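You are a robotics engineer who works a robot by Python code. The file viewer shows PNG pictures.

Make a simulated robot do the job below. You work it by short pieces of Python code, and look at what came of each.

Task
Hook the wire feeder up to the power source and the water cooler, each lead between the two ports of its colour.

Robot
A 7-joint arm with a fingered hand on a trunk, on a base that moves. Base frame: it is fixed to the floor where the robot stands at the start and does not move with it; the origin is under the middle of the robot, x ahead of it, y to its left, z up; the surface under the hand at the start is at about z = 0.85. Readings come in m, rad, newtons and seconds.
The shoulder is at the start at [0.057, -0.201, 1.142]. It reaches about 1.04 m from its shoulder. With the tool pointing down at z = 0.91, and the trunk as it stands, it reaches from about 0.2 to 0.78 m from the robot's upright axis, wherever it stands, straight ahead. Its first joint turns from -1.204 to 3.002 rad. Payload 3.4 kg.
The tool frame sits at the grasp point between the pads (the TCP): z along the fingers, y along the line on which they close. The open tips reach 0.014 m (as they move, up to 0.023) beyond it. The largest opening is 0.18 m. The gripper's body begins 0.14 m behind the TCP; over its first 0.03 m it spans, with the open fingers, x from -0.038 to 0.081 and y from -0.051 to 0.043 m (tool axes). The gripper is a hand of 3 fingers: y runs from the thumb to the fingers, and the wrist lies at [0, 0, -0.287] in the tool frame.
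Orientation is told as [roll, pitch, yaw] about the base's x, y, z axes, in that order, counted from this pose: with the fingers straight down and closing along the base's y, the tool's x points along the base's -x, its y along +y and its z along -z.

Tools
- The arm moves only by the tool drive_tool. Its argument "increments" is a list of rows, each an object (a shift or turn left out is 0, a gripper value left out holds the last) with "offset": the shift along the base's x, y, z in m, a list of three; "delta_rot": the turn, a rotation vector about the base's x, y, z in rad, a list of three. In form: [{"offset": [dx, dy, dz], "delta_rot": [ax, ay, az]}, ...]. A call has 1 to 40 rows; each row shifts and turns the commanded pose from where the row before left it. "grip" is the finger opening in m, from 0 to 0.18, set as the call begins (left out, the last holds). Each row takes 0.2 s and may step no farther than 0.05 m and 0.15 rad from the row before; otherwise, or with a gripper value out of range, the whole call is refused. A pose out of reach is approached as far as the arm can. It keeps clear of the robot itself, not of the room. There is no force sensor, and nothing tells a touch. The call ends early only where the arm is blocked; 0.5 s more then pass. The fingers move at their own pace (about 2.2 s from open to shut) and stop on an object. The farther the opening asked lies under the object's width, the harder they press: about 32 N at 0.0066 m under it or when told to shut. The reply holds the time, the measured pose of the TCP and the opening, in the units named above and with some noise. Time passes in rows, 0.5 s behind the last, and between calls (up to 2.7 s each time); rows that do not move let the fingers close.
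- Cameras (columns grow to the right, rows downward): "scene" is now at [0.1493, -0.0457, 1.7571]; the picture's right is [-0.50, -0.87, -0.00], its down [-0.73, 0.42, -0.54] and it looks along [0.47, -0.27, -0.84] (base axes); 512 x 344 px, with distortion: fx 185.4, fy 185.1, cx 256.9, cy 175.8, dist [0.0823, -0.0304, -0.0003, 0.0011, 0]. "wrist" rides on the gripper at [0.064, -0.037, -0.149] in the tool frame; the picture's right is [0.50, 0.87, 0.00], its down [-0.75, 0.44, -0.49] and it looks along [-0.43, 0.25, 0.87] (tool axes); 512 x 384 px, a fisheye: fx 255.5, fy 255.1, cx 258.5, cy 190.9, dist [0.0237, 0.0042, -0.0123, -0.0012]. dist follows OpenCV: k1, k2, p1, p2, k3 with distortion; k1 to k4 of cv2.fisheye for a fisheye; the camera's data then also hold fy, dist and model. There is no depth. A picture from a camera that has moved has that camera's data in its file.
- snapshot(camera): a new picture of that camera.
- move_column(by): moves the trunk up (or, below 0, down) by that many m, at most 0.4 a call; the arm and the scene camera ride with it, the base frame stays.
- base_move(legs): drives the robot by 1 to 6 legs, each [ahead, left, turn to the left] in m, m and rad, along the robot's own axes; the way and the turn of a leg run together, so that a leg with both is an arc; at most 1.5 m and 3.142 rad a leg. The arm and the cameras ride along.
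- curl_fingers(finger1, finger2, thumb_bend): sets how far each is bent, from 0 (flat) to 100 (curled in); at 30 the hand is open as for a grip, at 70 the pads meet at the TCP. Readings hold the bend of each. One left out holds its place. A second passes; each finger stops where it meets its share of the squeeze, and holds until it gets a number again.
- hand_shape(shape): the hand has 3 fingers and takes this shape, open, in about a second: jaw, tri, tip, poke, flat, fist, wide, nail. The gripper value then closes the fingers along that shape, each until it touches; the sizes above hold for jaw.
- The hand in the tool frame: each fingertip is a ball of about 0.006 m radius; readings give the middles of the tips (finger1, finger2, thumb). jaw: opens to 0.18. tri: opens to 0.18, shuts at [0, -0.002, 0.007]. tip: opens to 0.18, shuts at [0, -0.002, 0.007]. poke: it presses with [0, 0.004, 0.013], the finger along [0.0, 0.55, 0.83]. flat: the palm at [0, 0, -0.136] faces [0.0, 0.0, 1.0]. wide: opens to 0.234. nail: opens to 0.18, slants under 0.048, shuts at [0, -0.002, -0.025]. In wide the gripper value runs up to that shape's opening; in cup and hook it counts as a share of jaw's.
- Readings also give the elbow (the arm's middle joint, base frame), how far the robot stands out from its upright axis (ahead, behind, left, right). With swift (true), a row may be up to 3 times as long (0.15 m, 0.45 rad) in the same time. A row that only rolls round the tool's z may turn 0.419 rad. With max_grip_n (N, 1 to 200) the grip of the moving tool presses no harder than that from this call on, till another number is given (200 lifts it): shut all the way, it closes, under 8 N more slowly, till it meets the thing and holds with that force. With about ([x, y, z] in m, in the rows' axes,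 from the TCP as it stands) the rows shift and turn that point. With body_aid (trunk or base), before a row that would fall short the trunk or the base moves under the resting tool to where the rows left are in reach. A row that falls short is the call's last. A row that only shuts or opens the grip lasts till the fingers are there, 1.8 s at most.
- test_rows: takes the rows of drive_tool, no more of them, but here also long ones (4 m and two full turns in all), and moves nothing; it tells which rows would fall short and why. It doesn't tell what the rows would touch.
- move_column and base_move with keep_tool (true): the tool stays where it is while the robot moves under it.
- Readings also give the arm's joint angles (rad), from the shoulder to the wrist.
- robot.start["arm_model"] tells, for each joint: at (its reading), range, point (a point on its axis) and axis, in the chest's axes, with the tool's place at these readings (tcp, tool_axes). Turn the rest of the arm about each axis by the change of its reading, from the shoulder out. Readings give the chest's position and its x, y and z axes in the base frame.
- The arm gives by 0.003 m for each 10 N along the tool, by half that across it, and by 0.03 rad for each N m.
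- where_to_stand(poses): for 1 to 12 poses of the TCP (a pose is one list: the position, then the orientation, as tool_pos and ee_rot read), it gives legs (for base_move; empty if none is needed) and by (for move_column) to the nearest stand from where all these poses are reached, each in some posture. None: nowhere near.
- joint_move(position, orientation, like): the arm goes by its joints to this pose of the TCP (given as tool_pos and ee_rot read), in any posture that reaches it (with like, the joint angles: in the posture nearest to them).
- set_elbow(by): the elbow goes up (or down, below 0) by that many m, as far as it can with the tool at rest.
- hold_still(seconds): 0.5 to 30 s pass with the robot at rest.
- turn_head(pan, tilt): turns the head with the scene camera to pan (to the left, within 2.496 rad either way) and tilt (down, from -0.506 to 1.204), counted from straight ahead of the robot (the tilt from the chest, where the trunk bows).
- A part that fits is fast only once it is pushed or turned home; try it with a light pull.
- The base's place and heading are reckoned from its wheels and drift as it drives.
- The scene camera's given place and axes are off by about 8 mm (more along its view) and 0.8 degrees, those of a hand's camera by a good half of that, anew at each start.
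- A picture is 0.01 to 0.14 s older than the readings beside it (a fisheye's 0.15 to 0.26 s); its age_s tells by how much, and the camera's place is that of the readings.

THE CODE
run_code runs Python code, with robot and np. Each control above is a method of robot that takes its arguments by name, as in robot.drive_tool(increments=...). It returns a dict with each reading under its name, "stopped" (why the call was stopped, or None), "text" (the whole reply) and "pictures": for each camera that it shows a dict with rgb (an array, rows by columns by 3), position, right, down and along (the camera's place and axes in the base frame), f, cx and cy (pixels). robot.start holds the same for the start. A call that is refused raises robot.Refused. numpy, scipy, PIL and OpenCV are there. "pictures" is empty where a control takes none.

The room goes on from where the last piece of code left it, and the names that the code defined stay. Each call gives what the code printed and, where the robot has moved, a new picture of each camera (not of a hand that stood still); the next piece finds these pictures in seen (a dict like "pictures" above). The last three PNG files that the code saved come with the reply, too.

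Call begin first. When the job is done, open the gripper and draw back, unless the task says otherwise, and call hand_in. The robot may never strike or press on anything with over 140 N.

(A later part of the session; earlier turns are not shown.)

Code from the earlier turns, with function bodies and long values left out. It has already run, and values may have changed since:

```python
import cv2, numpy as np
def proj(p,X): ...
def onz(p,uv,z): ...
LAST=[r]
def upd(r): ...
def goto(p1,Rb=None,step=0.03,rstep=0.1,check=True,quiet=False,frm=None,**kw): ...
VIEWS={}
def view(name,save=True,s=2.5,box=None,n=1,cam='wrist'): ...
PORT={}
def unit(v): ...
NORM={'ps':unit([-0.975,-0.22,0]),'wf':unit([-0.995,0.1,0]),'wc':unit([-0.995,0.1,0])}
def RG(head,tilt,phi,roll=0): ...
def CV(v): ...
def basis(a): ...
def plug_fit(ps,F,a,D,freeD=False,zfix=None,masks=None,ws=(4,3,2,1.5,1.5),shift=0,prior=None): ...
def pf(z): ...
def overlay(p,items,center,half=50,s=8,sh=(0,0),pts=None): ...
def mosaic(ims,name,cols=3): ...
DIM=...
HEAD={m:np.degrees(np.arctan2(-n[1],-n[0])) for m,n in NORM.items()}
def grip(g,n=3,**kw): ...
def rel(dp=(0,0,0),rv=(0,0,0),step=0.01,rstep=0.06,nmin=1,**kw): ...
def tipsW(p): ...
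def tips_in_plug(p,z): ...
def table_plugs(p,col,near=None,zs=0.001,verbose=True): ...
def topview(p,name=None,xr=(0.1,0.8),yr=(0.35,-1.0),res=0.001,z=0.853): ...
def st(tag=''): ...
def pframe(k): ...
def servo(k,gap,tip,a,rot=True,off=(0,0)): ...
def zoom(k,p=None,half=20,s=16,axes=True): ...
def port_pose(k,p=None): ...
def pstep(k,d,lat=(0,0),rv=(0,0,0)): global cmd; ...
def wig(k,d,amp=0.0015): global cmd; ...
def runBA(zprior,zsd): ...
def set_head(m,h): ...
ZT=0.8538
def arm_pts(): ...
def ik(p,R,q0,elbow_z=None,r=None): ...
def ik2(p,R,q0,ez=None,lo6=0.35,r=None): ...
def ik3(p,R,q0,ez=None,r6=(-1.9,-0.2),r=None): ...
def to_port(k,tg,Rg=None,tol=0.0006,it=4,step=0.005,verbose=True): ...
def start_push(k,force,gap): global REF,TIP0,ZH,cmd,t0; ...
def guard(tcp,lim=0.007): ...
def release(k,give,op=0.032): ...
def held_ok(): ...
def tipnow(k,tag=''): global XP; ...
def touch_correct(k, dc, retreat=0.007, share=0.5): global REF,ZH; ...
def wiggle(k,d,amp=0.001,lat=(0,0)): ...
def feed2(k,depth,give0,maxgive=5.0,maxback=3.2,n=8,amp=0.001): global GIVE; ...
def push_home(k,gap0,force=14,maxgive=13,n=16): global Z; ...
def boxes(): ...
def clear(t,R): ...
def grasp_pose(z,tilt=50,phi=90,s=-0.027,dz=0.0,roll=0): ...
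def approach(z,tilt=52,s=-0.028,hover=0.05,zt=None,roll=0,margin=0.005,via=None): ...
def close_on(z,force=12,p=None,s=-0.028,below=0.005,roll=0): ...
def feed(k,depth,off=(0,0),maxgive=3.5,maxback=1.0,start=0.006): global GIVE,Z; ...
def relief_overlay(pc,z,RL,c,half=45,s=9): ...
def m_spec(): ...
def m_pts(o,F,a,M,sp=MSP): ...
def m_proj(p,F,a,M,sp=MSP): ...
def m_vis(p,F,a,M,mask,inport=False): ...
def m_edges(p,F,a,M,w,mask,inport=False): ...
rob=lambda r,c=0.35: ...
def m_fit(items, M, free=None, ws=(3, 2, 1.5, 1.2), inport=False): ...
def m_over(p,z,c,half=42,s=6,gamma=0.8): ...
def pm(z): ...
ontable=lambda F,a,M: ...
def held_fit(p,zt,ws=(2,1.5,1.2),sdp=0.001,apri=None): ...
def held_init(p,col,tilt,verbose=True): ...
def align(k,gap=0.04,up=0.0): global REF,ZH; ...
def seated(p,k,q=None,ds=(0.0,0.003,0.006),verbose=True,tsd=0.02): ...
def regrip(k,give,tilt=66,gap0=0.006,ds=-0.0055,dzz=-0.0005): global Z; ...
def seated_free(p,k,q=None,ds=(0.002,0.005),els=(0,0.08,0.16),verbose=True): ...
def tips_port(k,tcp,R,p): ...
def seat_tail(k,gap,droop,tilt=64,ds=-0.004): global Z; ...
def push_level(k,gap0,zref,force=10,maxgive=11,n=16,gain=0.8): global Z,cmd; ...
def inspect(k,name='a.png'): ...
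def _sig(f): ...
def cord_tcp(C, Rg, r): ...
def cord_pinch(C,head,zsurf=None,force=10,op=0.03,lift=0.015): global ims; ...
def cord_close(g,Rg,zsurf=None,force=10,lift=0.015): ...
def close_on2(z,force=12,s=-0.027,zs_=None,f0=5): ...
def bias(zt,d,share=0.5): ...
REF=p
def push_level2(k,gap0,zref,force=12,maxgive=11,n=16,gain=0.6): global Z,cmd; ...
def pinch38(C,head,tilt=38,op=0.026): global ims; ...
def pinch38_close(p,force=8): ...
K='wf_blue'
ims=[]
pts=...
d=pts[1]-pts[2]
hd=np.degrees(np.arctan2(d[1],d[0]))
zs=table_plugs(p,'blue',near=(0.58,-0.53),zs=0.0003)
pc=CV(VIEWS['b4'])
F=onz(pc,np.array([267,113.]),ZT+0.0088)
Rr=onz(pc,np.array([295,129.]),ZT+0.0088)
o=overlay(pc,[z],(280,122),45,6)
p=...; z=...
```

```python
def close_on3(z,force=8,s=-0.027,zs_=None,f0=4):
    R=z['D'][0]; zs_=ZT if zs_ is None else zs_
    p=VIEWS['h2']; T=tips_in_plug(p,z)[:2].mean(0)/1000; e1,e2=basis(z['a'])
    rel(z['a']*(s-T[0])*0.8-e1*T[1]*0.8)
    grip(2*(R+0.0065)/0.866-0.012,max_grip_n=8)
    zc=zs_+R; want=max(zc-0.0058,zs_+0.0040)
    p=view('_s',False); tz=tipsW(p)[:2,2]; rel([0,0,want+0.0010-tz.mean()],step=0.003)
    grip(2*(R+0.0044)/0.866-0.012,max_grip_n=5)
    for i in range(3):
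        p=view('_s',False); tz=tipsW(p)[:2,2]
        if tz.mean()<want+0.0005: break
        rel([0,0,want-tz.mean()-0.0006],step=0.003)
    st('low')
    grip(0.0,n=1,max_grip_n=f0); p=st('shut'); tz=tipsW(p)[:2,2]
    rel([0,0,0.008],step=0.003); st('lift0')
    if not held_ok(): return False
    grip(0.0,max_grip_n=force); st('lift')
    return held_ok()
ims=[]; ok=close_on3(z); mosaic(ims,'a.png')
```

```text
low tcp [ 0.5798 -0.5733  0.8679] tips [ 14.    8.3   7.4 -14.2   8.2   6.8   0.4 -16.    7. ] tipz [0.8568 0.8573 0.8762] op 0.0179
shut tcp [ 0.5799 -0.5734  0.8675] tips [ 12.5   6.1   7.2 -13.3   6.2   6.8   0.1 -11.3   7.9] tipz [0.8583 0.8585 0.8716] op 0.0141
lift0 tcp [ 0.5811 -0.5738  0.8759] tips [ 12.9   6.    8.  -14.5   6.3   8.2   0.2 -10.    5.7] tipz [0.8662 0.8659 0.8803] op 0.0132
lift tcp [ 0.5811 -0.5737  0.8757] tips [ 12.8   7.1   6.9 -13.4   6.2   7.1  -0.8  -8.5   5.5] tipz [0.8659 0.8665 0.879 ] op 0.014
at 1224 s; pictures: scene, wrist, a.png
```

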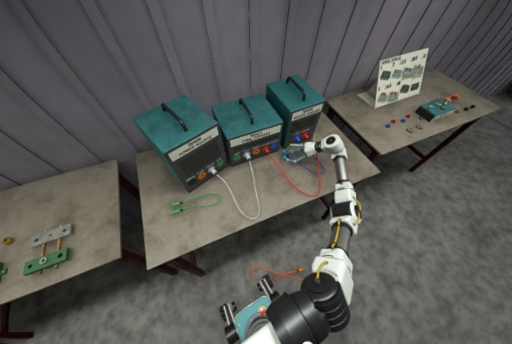

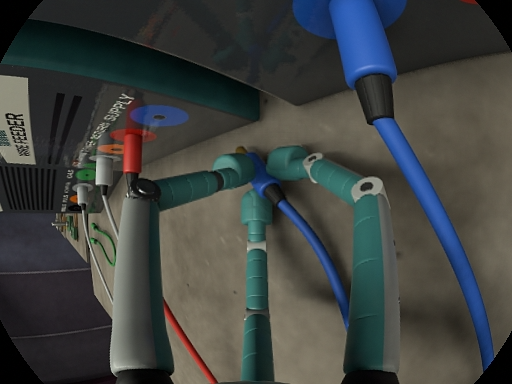

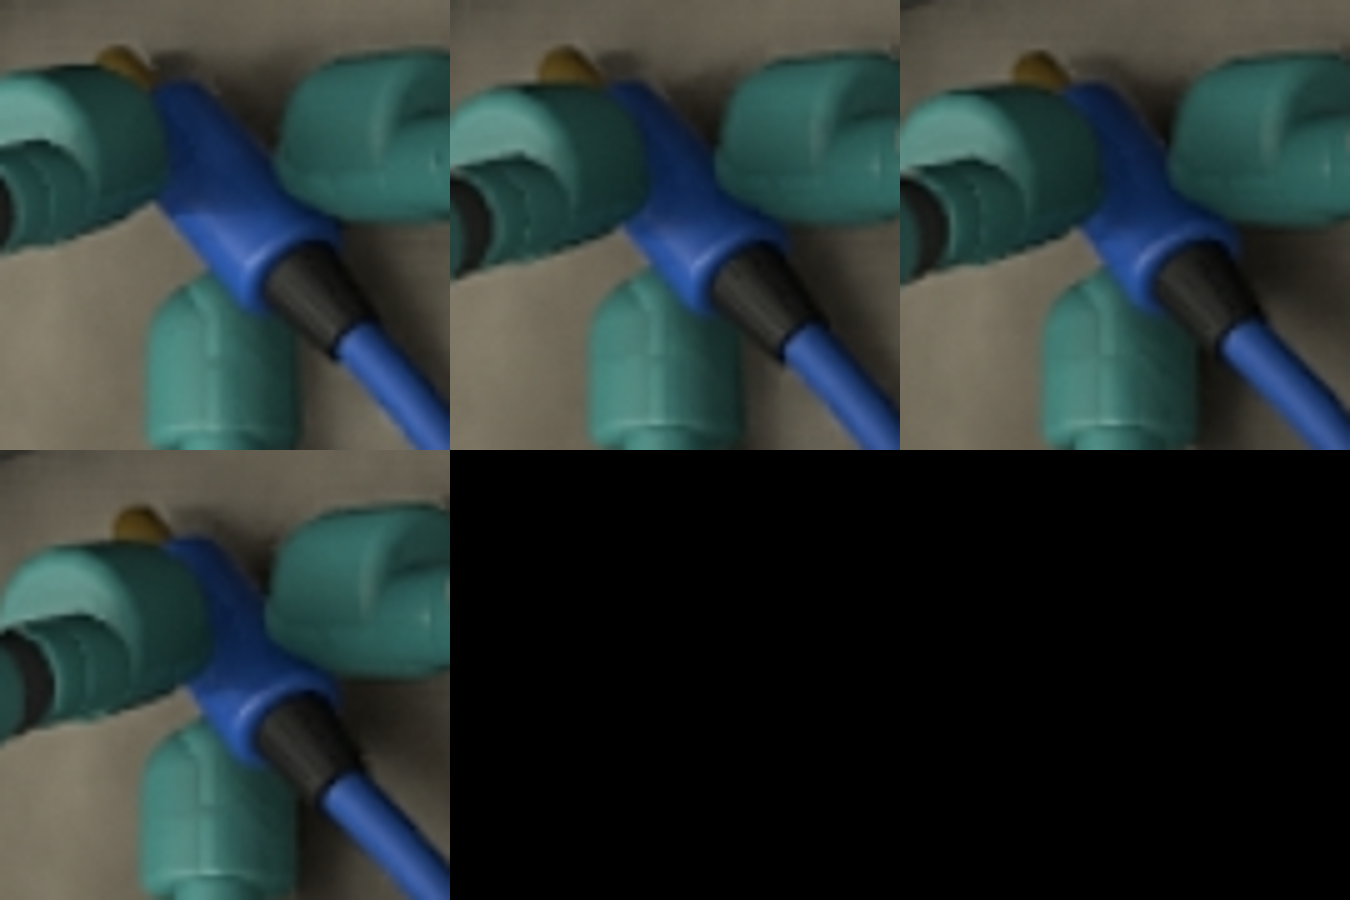

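```python
ims=[]
goto([0.548,-0.535,0.89],RG(0,53,90),step=0.008,rstep=0.035); st('low')
if held_ok() and LAST[0]['fingertips'][2][1]<-0.0068:
    goto(PORT[K]+NORM['wf']*0.095+[0,0,0.008],RG(HEAD['wf'],55,90),step=0.008,rstep=0.04); st('up')
    p=view('h',False,n=4); z,ZH=held_init(p,'blue',55); ims.append(m_over(CV(p),z,(258,178),45,5)); held_ok()
mosaic(ims,'a.png')
```

```text
at [ 0.5477 -0.5336  0.8901] err mm [-0.3  1.4  0.1] rot err [-0.003 -0.003 -0.002] q [0.099, 1.23, 0.19, 1.649, -1.929, 0.822, 0.017]
low tcp [ 0.5466 -0.5353  0.8929] tips [ 12.8   7.1   6.9 -13.4   6.2   7.1  -0.8  -8.5   5.5] tipz [0.8831 0.8836 0.8964] op 0.0128
at [ 0.5454 -0.513   0.9355] err mm [-1.2  0.3  3. ] rot err [ 0.003  0.004 -0.001] q [0.168, 1.258, 0.188, 1.791, -2.112, 0.932, 0.319]
up tcp [ 0.5438 -0.5145  0.935 ] tips [ 12.8   7.1   6.9 -13.4   6.2   7.1   0.2  -7.9   6.3] tipz [0.9252 0.9259 0.9378] op 0.0128
   -0.091 49 0.2 [-0.0004 -0.0066  0.0313] [-0.0055 -0.5019  0.8649]
   -0.091 49 0.2 [-0.0004 -0.0066  0.0313] [-0.0055 -0.5019  0.8649]
   -0.091 49 0.2 [-0.0002 -0.0066  0.0309] [-0.0068 -0.5002  0.8659]
   -0.091 49 0.2 [-0.0002 -0.0066  0.0309] [-0.0068 -0.5002  0.8659]
at 1232 s; pictures: scene, wrist, a.png
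```

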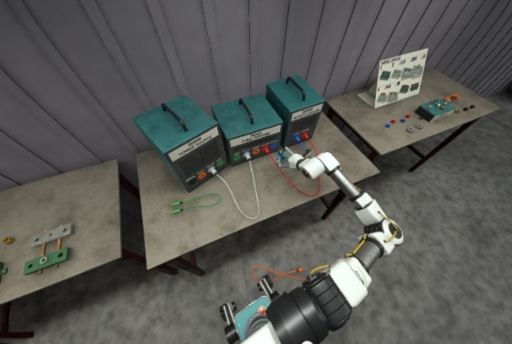

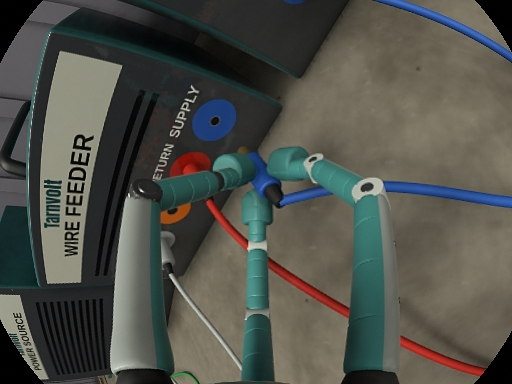

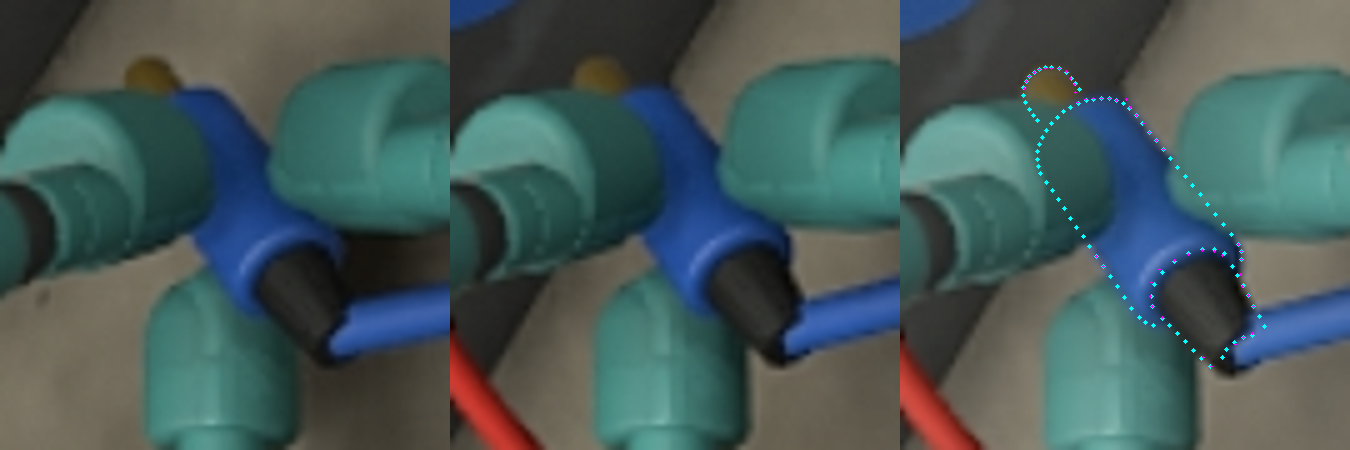

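```python
def autobias(lo=-0.001,hi=0.003):
    global ZH
    T=np.array(REF['r']['fingertips']); C=T[:2].mean(0); s=(C-ZH['F'])@ZH['a']; X=ZH['F']+ZH['a']*s
    d=float(np.clip((X[0]-C[0])/0.307*0.767,lo,hi)); print('bias',round(d*1000,2),'s',round(s*1000,1))
    ZH=bias(ZH,d,0.9)
Z=[align(K,0.035)]
autobias()
tip,s=tipnow(K,'cor'); a=pframe(K)@port_pose(K,VIEWS['_i'])[1]@ZH['a']; servo(K,0.012,tip,a)
dep=feed(K,0.005,maxgive=2.5)
mosaic(Z,'a.png',4)
```

```text
align tip [-49.5  -0.1  -3.9] yaw 0.6 el -5.2 [-0.0003 -0.0067  0.031 ] [-0.0083 -0.4992  0.8664] rms 0.19 n 49
again [-0.0003 -0.0066  0.031 ] [-0.008  -0.4973  0.8676] tip [-0.0004 -0.0155  0.0464] was [-0.0004 -0.0156  0.0464] rms 0.21 n 48 [0.152, 1.199, 0.197, 1.808, -2.224, 0.855, 0.354]
bias 0.64 s -27.4
cor tip [-34.3   0.7  -0.6] yaw -0.3 el 0.2 back 0.1 across 0.2 m0.99 | tips [ 13   7   7 -13   6   7   0  -8   6]
a tip [-12.8   0.2   0.3] yaw 0.2 el 0.0 back 0.3 across 0.1 m0.99 | tips [ 13   7   7 -13   6   7   0  -8   6]
g tip [-7.9 -1.  -0.2] yaw 0.2 el 0.2 back 0.1 across 0.2 m0.98 | tips [ 13   7   7 -13   6   7   0  -8   6]
g tip [-5.9 -0.4 -0.2] yaw 0.1 el 0.1 back 0.1 across 0.2 m0.99 | tips [ 13   7   7 -13   6   7   0  -8   6]
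0 tip [-4.8 -0.3  0.1] yaw 0.1 el 0.1 back -0.2 across 0.1 m0.99 | tips [ 13   7   7 -13   6   7   0  -8   6]
        depth -4.5 give 0.4
1 tip [-3.3 -0.   0.3] yaw 0.1 el 0.1 back -0.0 across 0.3 m0.99 | tips [ 13   7   7 -13   6   7   0  -8   6]
        depth -3.1 give 0.4
2 tip [-1.6  0.2 -0.7] yaw 0.2 el -0.0 back -0.0 across 0.3 m0.98 | tips [ 13   7   7 -13   6   7   0  -8   6]
        depth -1.5 give 0.3
3 tip [ 0.   0.  -0.5] yaw 0.2 el 0.1 back -0.0 across 0.3 m0.97 | tips [ 13   7   7 -13   6   7   0  -8   6]
        depth 0.2 give 0.1
4 tip [0.8 0.1 0.8] yaw 0.2 el 0.1 back -0.0 across 0.3 m0.95 | tips [ 13   7   7 -13   6   7   0  -8   6]
        depth 1.0 give 0.8
5 tip [ 2.5 -0.1  0.1] yaw 0.1 el 0.1 back 0.0 across 0.0 m0.95 | tips [ 13   7   7 -13   6   7   0  -9   6]
        depth 2.6 give 0.6
6 tip [ 4.2 -0.3  0.2] yaw 0.1 el 0.1 back 0.3 across 0.4 m0.94 | tips [ 13   7   7 -13   6   7   0  -9   6]
        depth 4.0 give 0.5
7 tip [5.6 0.4 0.3] yaw 0.1 el -0.0 back 1.4 across 0.1 m0.94 | tips [ 12   8   7 -13   6   7   0  -8   5]
        depth 4.4 give 0.5
at 1249 s; pictures: scene, wrist, a.png
```

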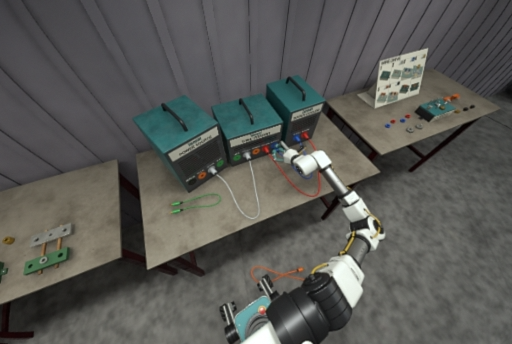

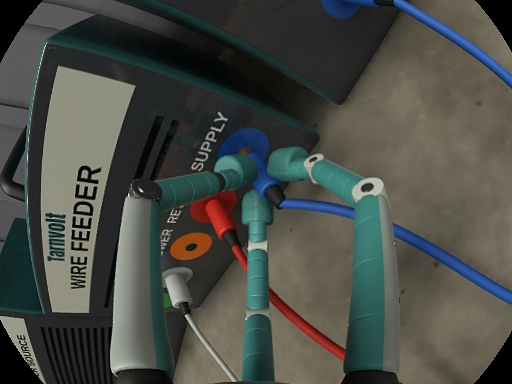

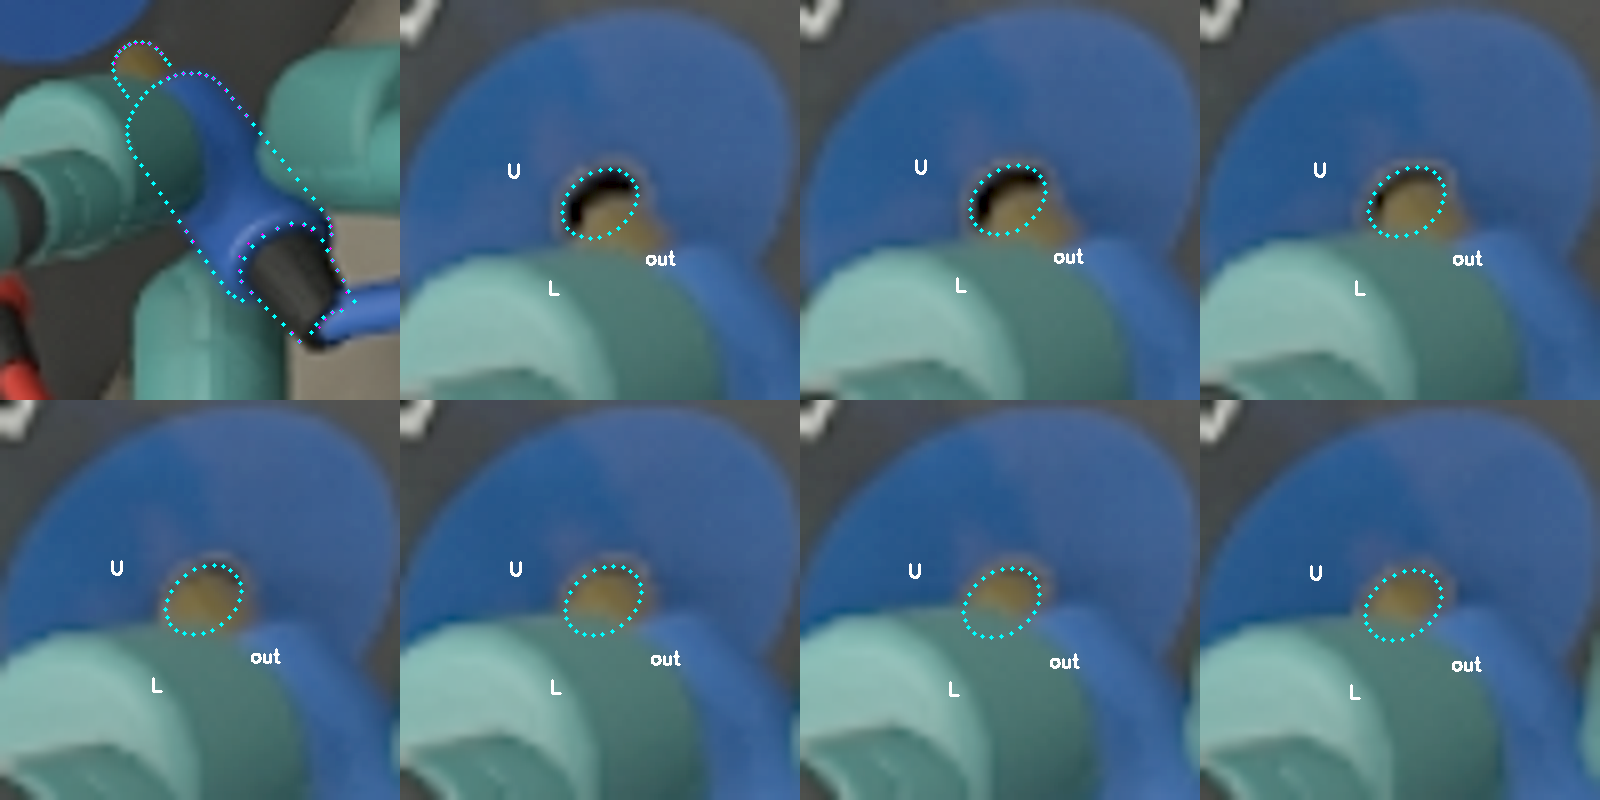

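```python
grip(0.0,max_grip_n=11)
dep=feed2(K,0.0108,GIVE,maxgive=5.0,maxback=3.4,n=8)
p=view('_i',False,n=3); z,q=seated_free(p,K,ds=(0.005,0.008),els=(0,0.05))
mosaic([zoom(K,s=8,half=25),m_over(q,z,(255,170),40,5)],'a.png',4)
```

```text
s tip [5.8 0.5 0.6] yaw 0.1 el 0.1 back 2.1 across 0.4 m0.94 | tips [ 12   8   7 -13   8   7   0  -6   5]
0 tip [7.  0.4 0.3] yaw 0.2 el 0.1 back 2.8 across 1.0 m0.93 | tips [ 12   8   7 -13   8   7   0  -6   5]
        depth 4.2 give 0.8
1 tip [7.9 0.3 0.3] yaw 0.1 el 0.0 back 3.0 across 1.2 m0.93 | tips [ 12   8   7 -12   8   7   0  -6   5]
        depth 5.0 give 1.4
2 tip [ 9.9 -0.1  0.3] yaw 0.2 el 0.1 back 2.6 across 1.2 m0.93 | tips [ 12   8   7 -12   8   7   0  -6   7]
        depth 7.2 give 0.9
3 tip [11.3  0.4  0.9] yaw 0.1 el 0.1 back 2.8 across 1.0 m0.94 | tips [ 12   8   7 -12   8   7   0  -6   7]
        depth 8.5 give 1.0
4 tip [12.4 -0.1  0.9] yaw 0.2 el 0.1 back 2.5 across 1.0 m0.94 | tips [ 12   8   7 -12   8   7   0  -6   7]
        depth 9.9 give 1.3
5 tip [13.4  0.1  0.7] yaw 0.2 el 0.0 back 3.0 across 1.2 m0.95 | tips [ 12   8   7 -12   8   7   0  -6   7]
        depth 10.5 give 1.9
6 tip [14.1 -0.1  1. ] yaw 0.2 el -0.0 back 3.4 across 1.1 m0.95 | tips [ 12   9   7 -12   8   7   0  -6   7]
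        depth 10.6 give 2.7
wf_blue front face [-5.36  0.17  0.22] rear [-40.85   0.56  -1.54] rms 0.28 30
at 1269 s; pictures: scene, wrist, a.png
```

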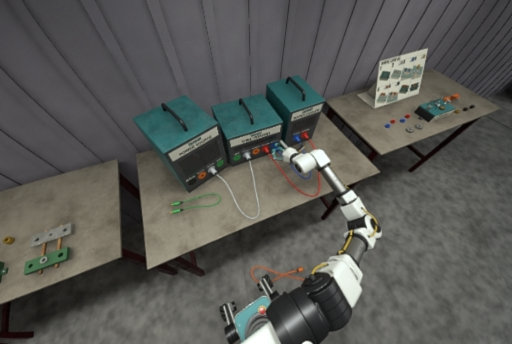

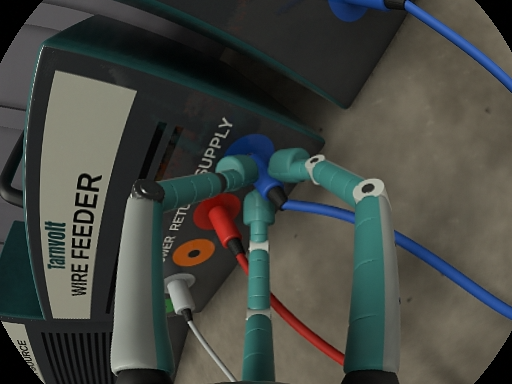

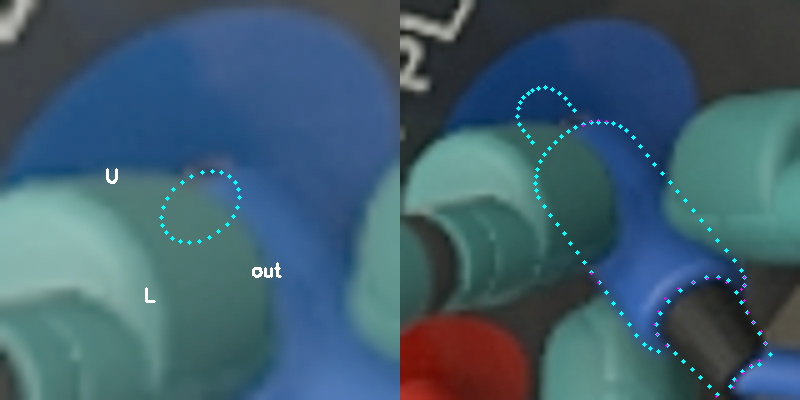

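```python
gap=regrip(K,GIVE,tilt=65); print(gap)
if gap is not None:
    tcp,R,q,p=port_pose(K); print(np.round(tips_port(K,tcp,R,p)*1000,1).ravel())
mosaic(Z,'a.png')
```

```text
wf_blue front face [-5.35 -0.01  0.17] rear [-40.84   0.3   -1.55] rms 0.23 66
to_port [-52.7  -0.    2.5] -> [-52.8  -0.5   2.6]
wf_blue front face [-5.22 -0.24  0.01] rear [-40.73   0.27  -1.21] rms 0.26 52
tips [  8.5   4.5   7.4  -9.1   4.7   7.2   0.9 -15.8   7.2] [0.232, 1.14, 0.113, 1.724, -2.25, 0.737, 0.29]
0.005345394139715431
[-47.7  -9.1  -4.7 -48.    8.5  -4.7 -39.3  -1.5  13.8]
at 1280 s; pictures: scene, wrist, a.png
```

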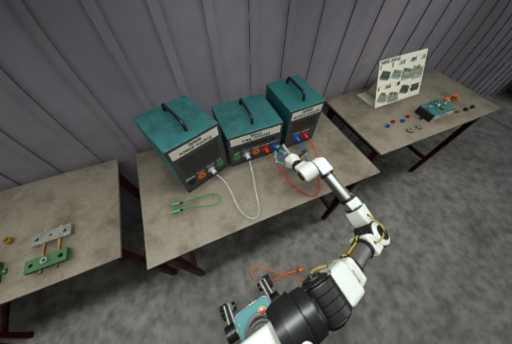

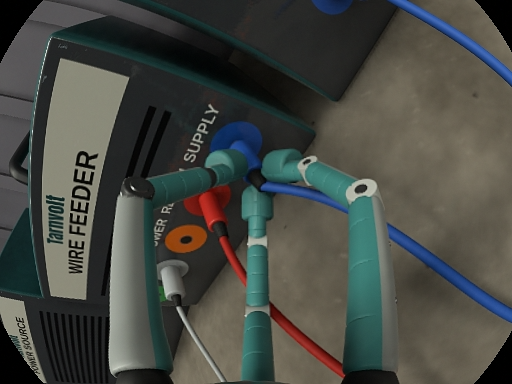

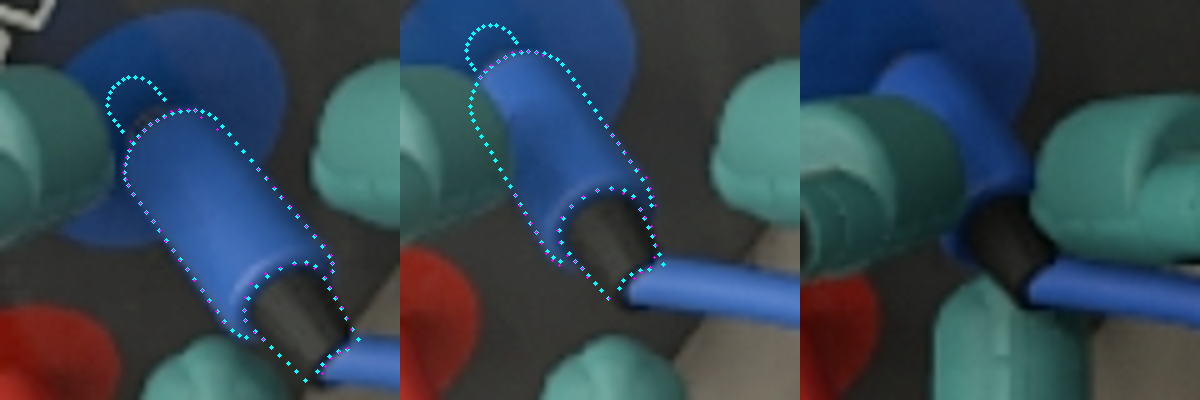

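```python
give,gap=push_level2(K,0.0053,0.0043)
Zp=list(Z)
if gap<1.0:
    release(K,give,op=0.03); inspect(K,'b.png')
mosaic(Zp,'a.png',4)
```

```text
cmd   0.0 tcp [-52.3  -0.6   2.6] give  -0.1 gap  5.37 side  0.0 | tips [  7   5   6  -9   5   7   0 -14   7]
        tips in port [-48.5  -8.   -4.7 -47.8   8.5  -4.7 -39.9  -0.7  12.1] err [ 0.2 -0.6]
cmd   2.0 tcp [-51.6  -0.9   4. ] give   1.3 gap  4.78 side  0.3 | tips [  8   5   8  -9   6   8   1 -13   6]
        tips in port [-47.   -8.6  -3.7 -47.3   8.2  -4.6 -40.3  -1.6  13.5] err [-0.2  0.3]
cmd   4.0 tcp [-50.6  -0.8   4.2] give   2.2 gap  4.23 side  0.3 | tips [  8   5   7  -8   6   7   0 -12   6]
        tips in port [-46.7  -9.   -3.6 -47.4   7.   -4.4 -40.1  -0.4  13. ] err [-1.   0.2]
cmd   6.0 tcp [-50.   -1.    4.5] give   3.6 gap  3.83 side  0.2 | tips [  8   7   7  -8   6   7   0 -12   6]
        tips in port [-46.7  -9.4  -4.9 -46.8   6.9  -4.2 -39.5  -0.5  13.3] err [-1.3  0.1]
cmd   8.0 tcp [-49.3  -0.6   4.5] give   4.9 gap  3.65 side  0.4 | tips [  8   7   7  -8   6   7   0 -12   6]
        tips in port [-46.   -9.1  -4.9 -46.1   7.2  -4.2 -38.7  -0.2  13.2] err [-0.9  0. ]
cmd  10.0 tcp [-47.9   0.2   4.5] give   5.5 gap  3.72 side  0.9 | tips [  8   7   7  -8   6   7   0 -12   5]
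        tips in port [-44.7  -8.2  -4.9 -44.7   8.1  -4.2 -37.9   0.7  13.2] err [-0.1  0. ]
cmd  12.0 tcp [-44.4   0.3   4.3] give   4.0 gap -0.36 side  1.0 | tips [  8   7   7  -8   6   7   0 -12   6]
        tips in port [-41.1  -8.1  -5.1 -41.2   8.2  -4.4 -33.9   0.5  13. ] err [ 0.  -0.2]
cmd  14.0 tcp [-43.9   0.4   4.6] give   5.5 gap -1.24 side  1.1 | tips [  8   7   6  -8   7   6   0 -12   6]
        tips in port [-41.5  -7.7  -4.3 -41.5   8.6  -4.2 -33.4   0.5  13.3] err [0.4 0.2]
cmd  16.0 tcp [-42.9   0.3   5.1] give   6.6 gap -1.25 side  1.0 | tips [  8   7   6  -8   8   6   0 -11   6]
        tips in port [-40.6  -7.8  -3.9 -41.1   8.2  -4.4 -33.3   0.4  12.5] err [ 0.2 -0.1]
cmd  18.0 tcp [-42.5   0.3   5.2] give   8.1 gap -1.24 side  0.7 | tips [  9   8   6  -8   8   6   0 -11   6]
        tips in port [-40.5  -8.4  -4.5 -40.6   8.2  -4.2 -32.8   0.4  12.6] err [-0.1 -0.2]
wf_blue front face [0.23 0.04 0.44] rear [-35.3    0.26  -0.25] rms 0.22 66
at 1301 s; pictures: scene, wrist, b.png, a.png
```

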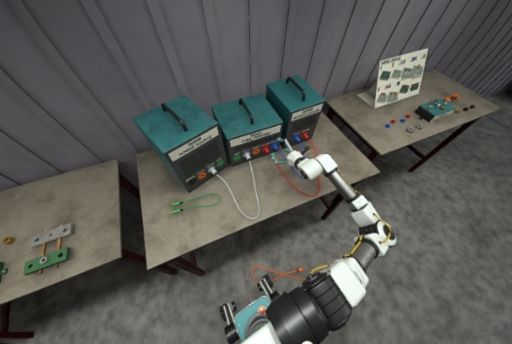

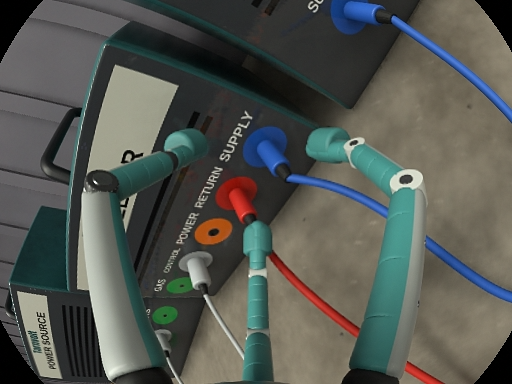

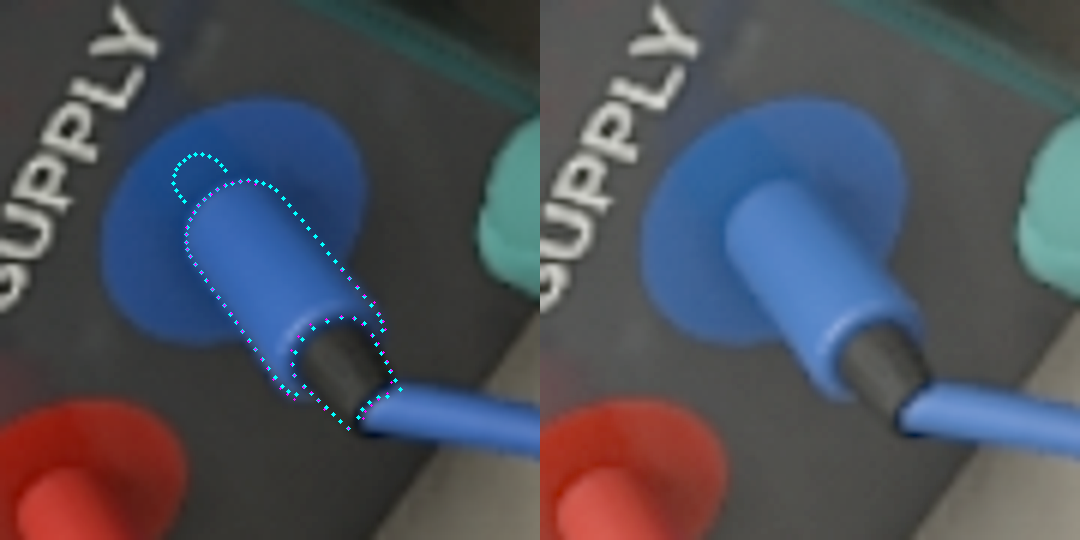

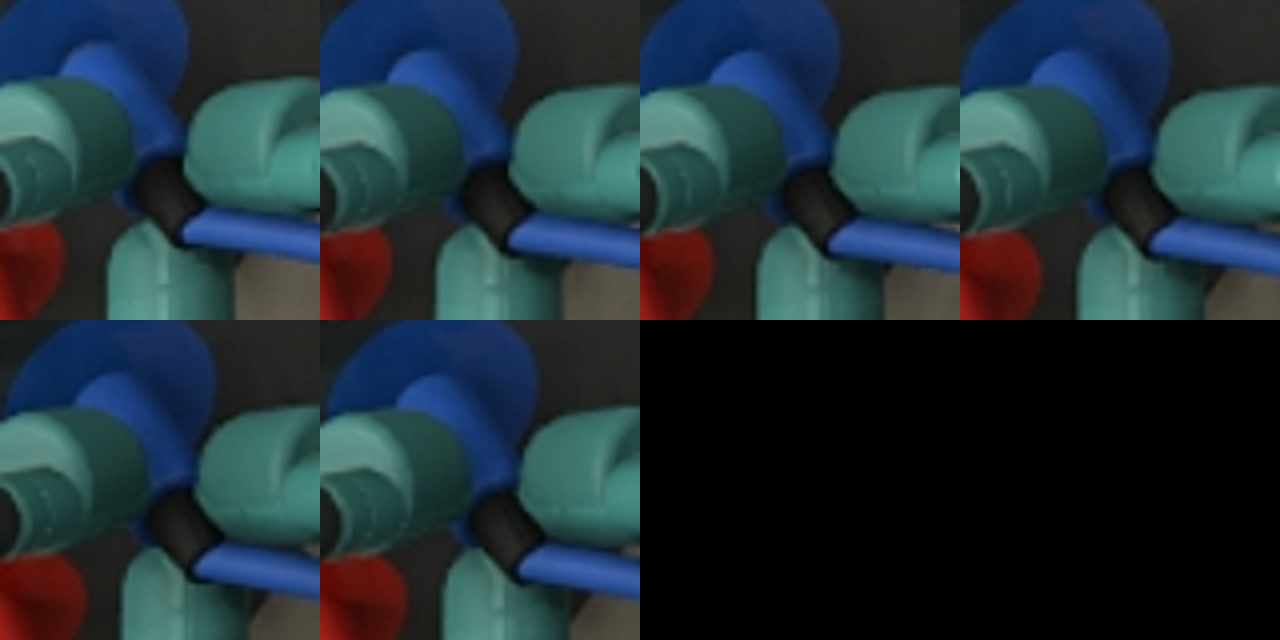

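```python
grip(0.05)
goto([0.50,-0.42,1.02],RG(0,40,90),step=0.025,rstep=0.07)
upd(robot.set_elbow(by=0.12)); print(LAST[0]['elbow'],LAST[0]['joint angles'])
goto([0.47,-0.15,1.02],RG(35,30,90),step=0.025,rstep=0.07); print(LAST[0]['elbow'])
t=np.array([0.50,0.06,0.95]); R=RG(55,35,90); print(clear(t,R))
goto(t,R,step=0.025,rstep=0.07); print(LAST[0]['elbow']); grip(0.09)
p=view('g1',True,n=4); topview(CV(p),'top.png',xr=(0.42,0.70),yr=(0.25,-0.2),res=0.0004,z=ZT+0.004)
```

```text
at [ 0.5014 -0.4195  1.0203] err mm [1.4 0.5 0.3] rot err [-0.001  0.002 -0.002] q [0.834, 1.229, -0.175, 1.862, -1.951, 1.522, 0.33]
[0.008, -0.5776, 1.1739] [1.662, 1.443, -1.314, 1.847, -1.791, 1.175, 0.433]
at [ 0.4679 -0.1519  1.0192] err mm [-2.1 -1.9 -0.8] rot err [ 0.    -0.005 -0.006] q [1.719, 1.026, -1.292, 1.892, -1.597, 1.354, 0.272]
[0.1543, -0.5171, 1.1744]
(np.float64(0.075), ('ps', 0))
at [0.5004 0.0623 0.9519] err mm [0.4 2.3 1.9] rot err [ 0.001 -0.001  0.005] q [1.611, 0.604, -1.342, 1.695, -1.689, 1.154, 0.12]
[0.2675, -0.3943, 1.1261]
at 1316 s; pictures: scene, wrist, g1.png, top.png
```

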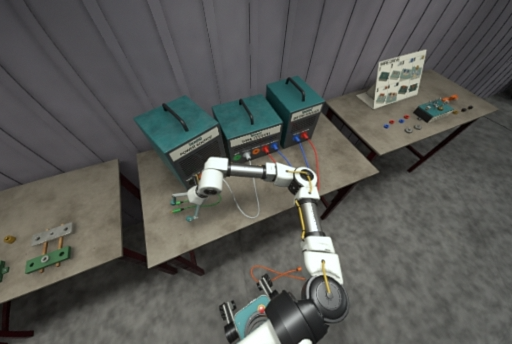

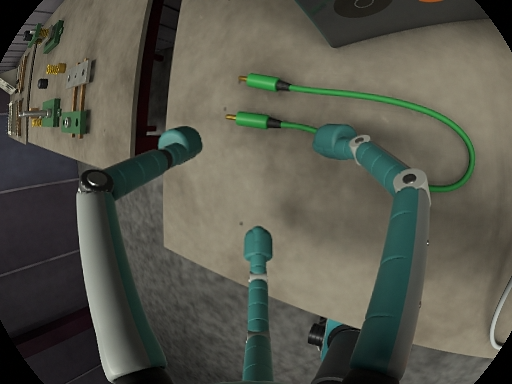

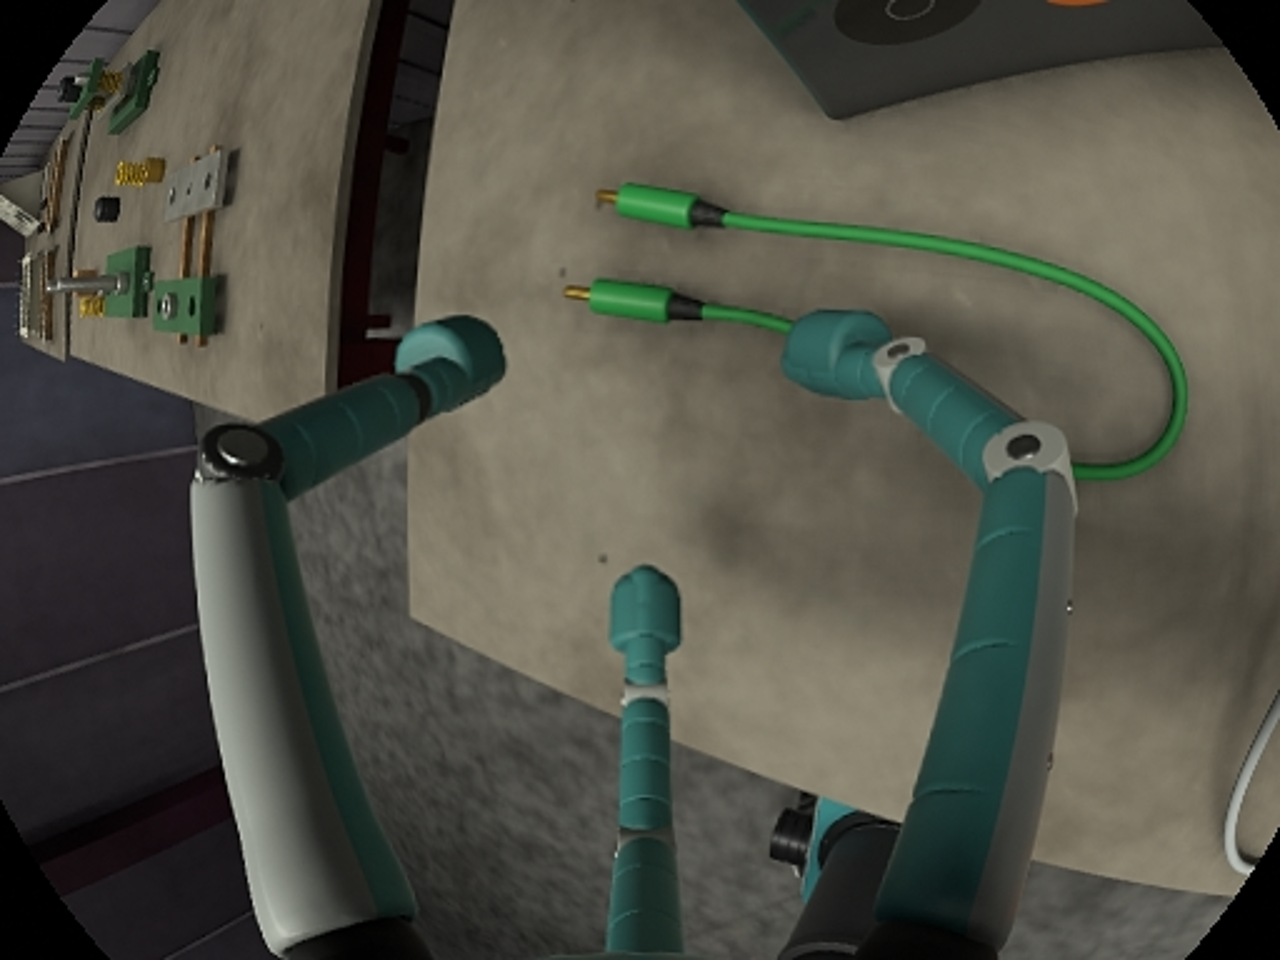

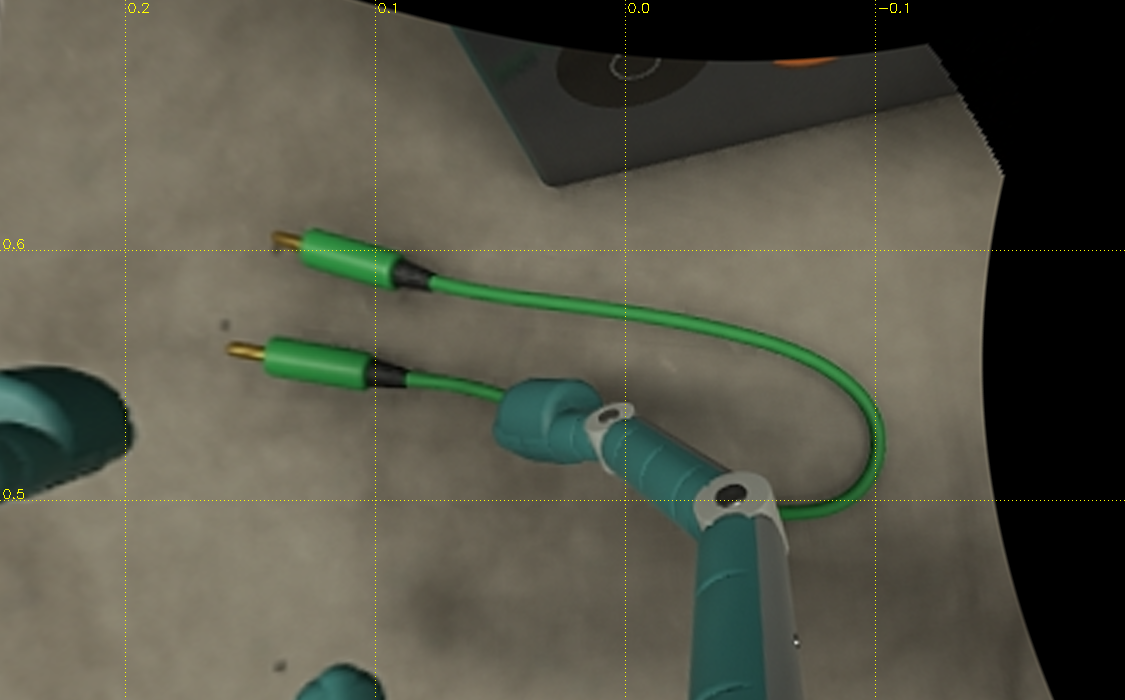

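```python
t=np.array([0.55,0.11,0.895]); R=RG(50,48,90); print(clear(t,R))
grip(0.10); goto(t,R,step=0.015,rstep=0.06); view('g2',True,n=4)
t=np.array([0.55,0.125,0.895]); R=RG(20,20,90); print(clear(t,R))
if clear(t,R)[0]>0.012: goto(t,R,step=0.015,rstep=0.06); view('g3',True,n=4)
```

```text
(np.float64(0.045), ('table', 5))
at [0.5489 0.1093 0.8949] err mm [-1.1 -0.7 -0.1] rot err [-0.004  0.004 -0.   ] q [1.454, 0.559, -1.368, 1.658, -1.957, 0.85, 0.26]
(np.float64(0.032), ('ps', 0))
at [0.5501 0.1244 0.8937] err mm [ 0.1 -0.6 -1.3] rot err [ 0.005 -0.004 -0.001] q [1.642, 0.173, -1.408, 1.269, -1.899, 1.44, 0.737]
at 1323 s; pictures: scene, wrist, g2.png, g3.png
```

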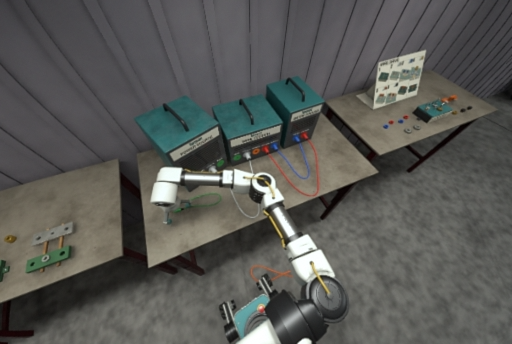

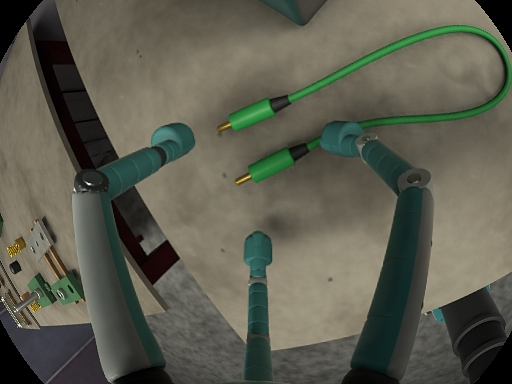

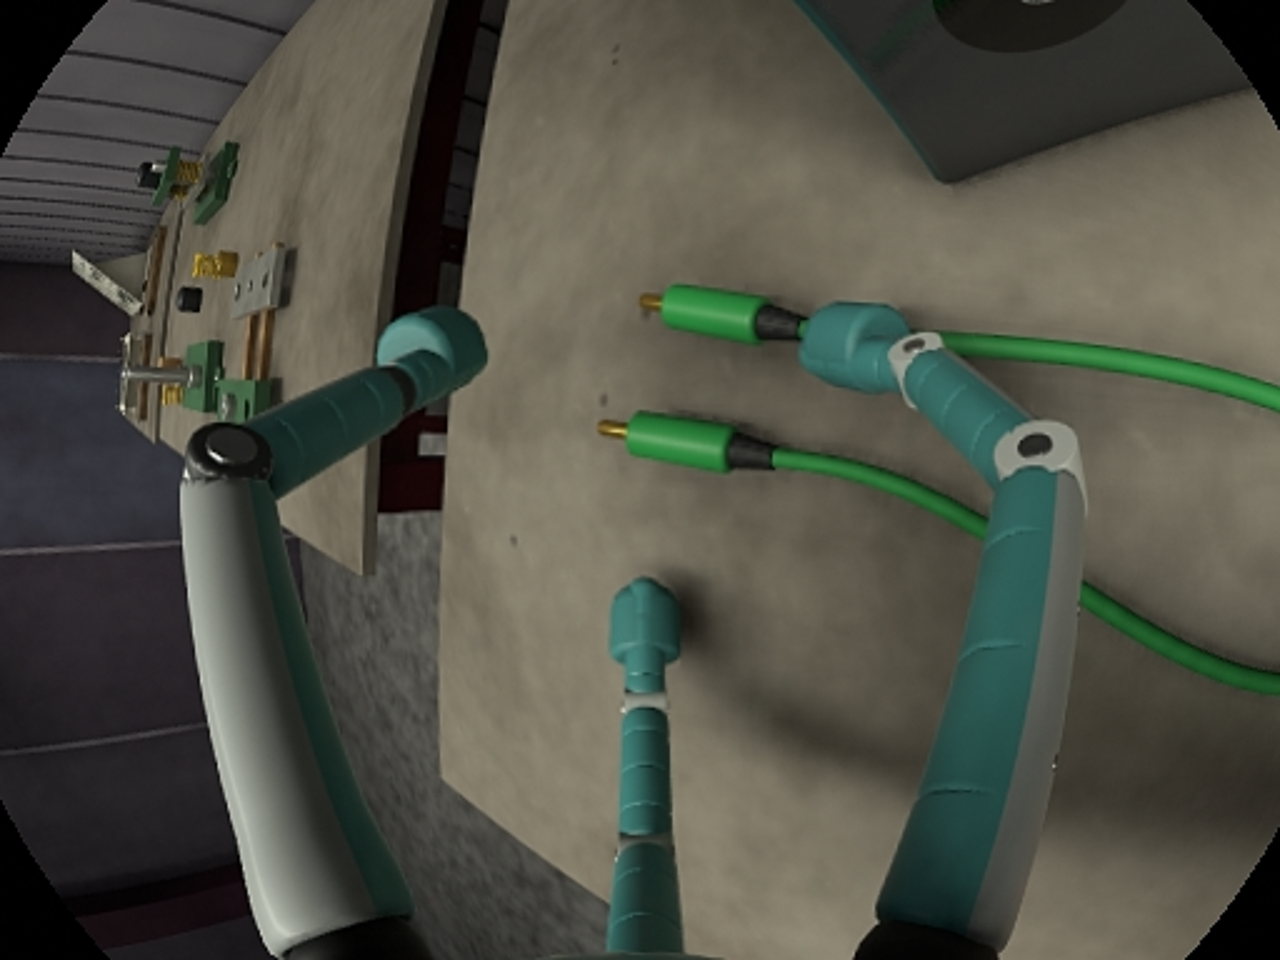

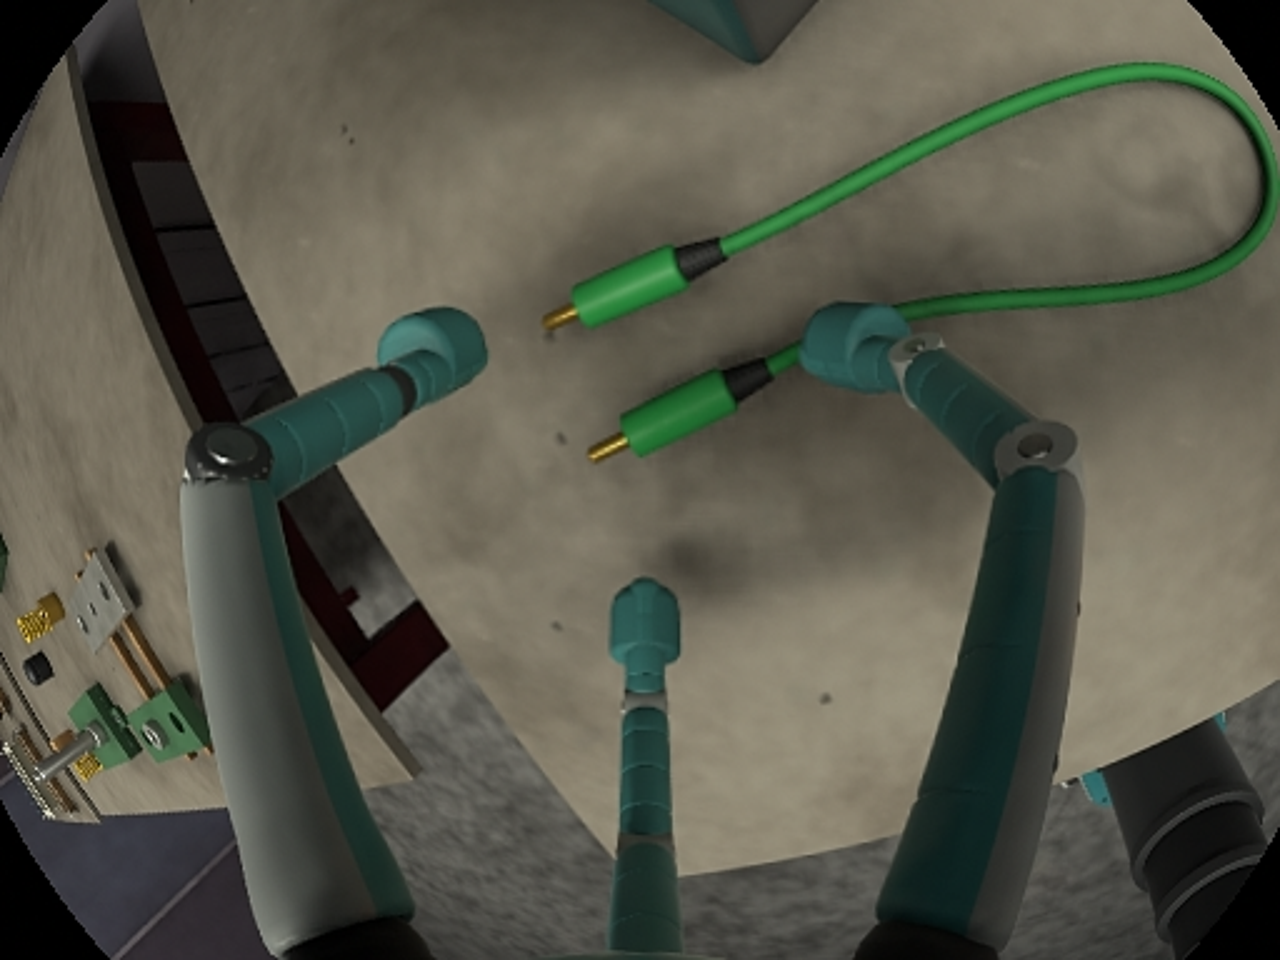

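```python
M0=np.array([0.0075,0.0355,0.0028,0.0155,0.0055,0.0038,0.0144,0.0028,0.0012,0.0015])
seeds={'g1':[((620,199),(695,212)),((591,295),(670,305))],'g2':[((665,304),(760,321)),((630,432),(730,448))],'g3':[((580,310),(680,267)),((628,438),(728,391))]}
items=[]
for v,ss in seeds.items():
    pc=CV(VIEWS[v])
    for f,r in ss:
        F=onz(pc,np.array(f)/2.5-0.3,ZT+0.0075); Rr=onz(pc,np.array(r)/2.5-0.3,ZT+0.0075); a=unit(F-Rr); F=(F+Rr)/2+a*0.0178
        items.append((pc,F,a,ontable))
out,M=m_fit(items,M0,ws=(4,3,2))
items=[(it[0],z['F'],z['a'],ontable) for it,z in zip(items,out)]
out,M=m_fit(items,M0,free=list(range(10)),ws=(3,2,1.5,1.2))
print(np.round(M*1000,2))
for z in out: print(pm(z))
mosaic([m_over(it[0],z,proj(it[0],z['F']-z['a']*0.017),45,5) for it,z in zip(items,out)],'a.png')
```

```text
[ 7.91 36.57  3.03 16.04  5.68  3.94 13.64  0.33  2.21  2.82]
F=[0.6    0.1233 0.8616] head=73.7 elev=-2.9 rms=0.16 n=100
F=[0.5572 0.1368 0.8623] head=80.2 elev=2.4 rms=0.27 n=97
F=[0.5993 0.1221 0.861 ] head=73.8 elev=-2.9 rms=0.19 n=93
F=[0.5566 0.137  0.863 ] head=80.4 elev=7.2 rms=0.21 n=100
F=[0.6006 0.1244 0.8604] head=73.5 elev=-3.7 rms=0.19 n=100
F=[0.5572 0.1373 0.862 ] head=80.8 elev=3.1 rms=0.20 n=101
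at 1323 s; pictures: a.png
```

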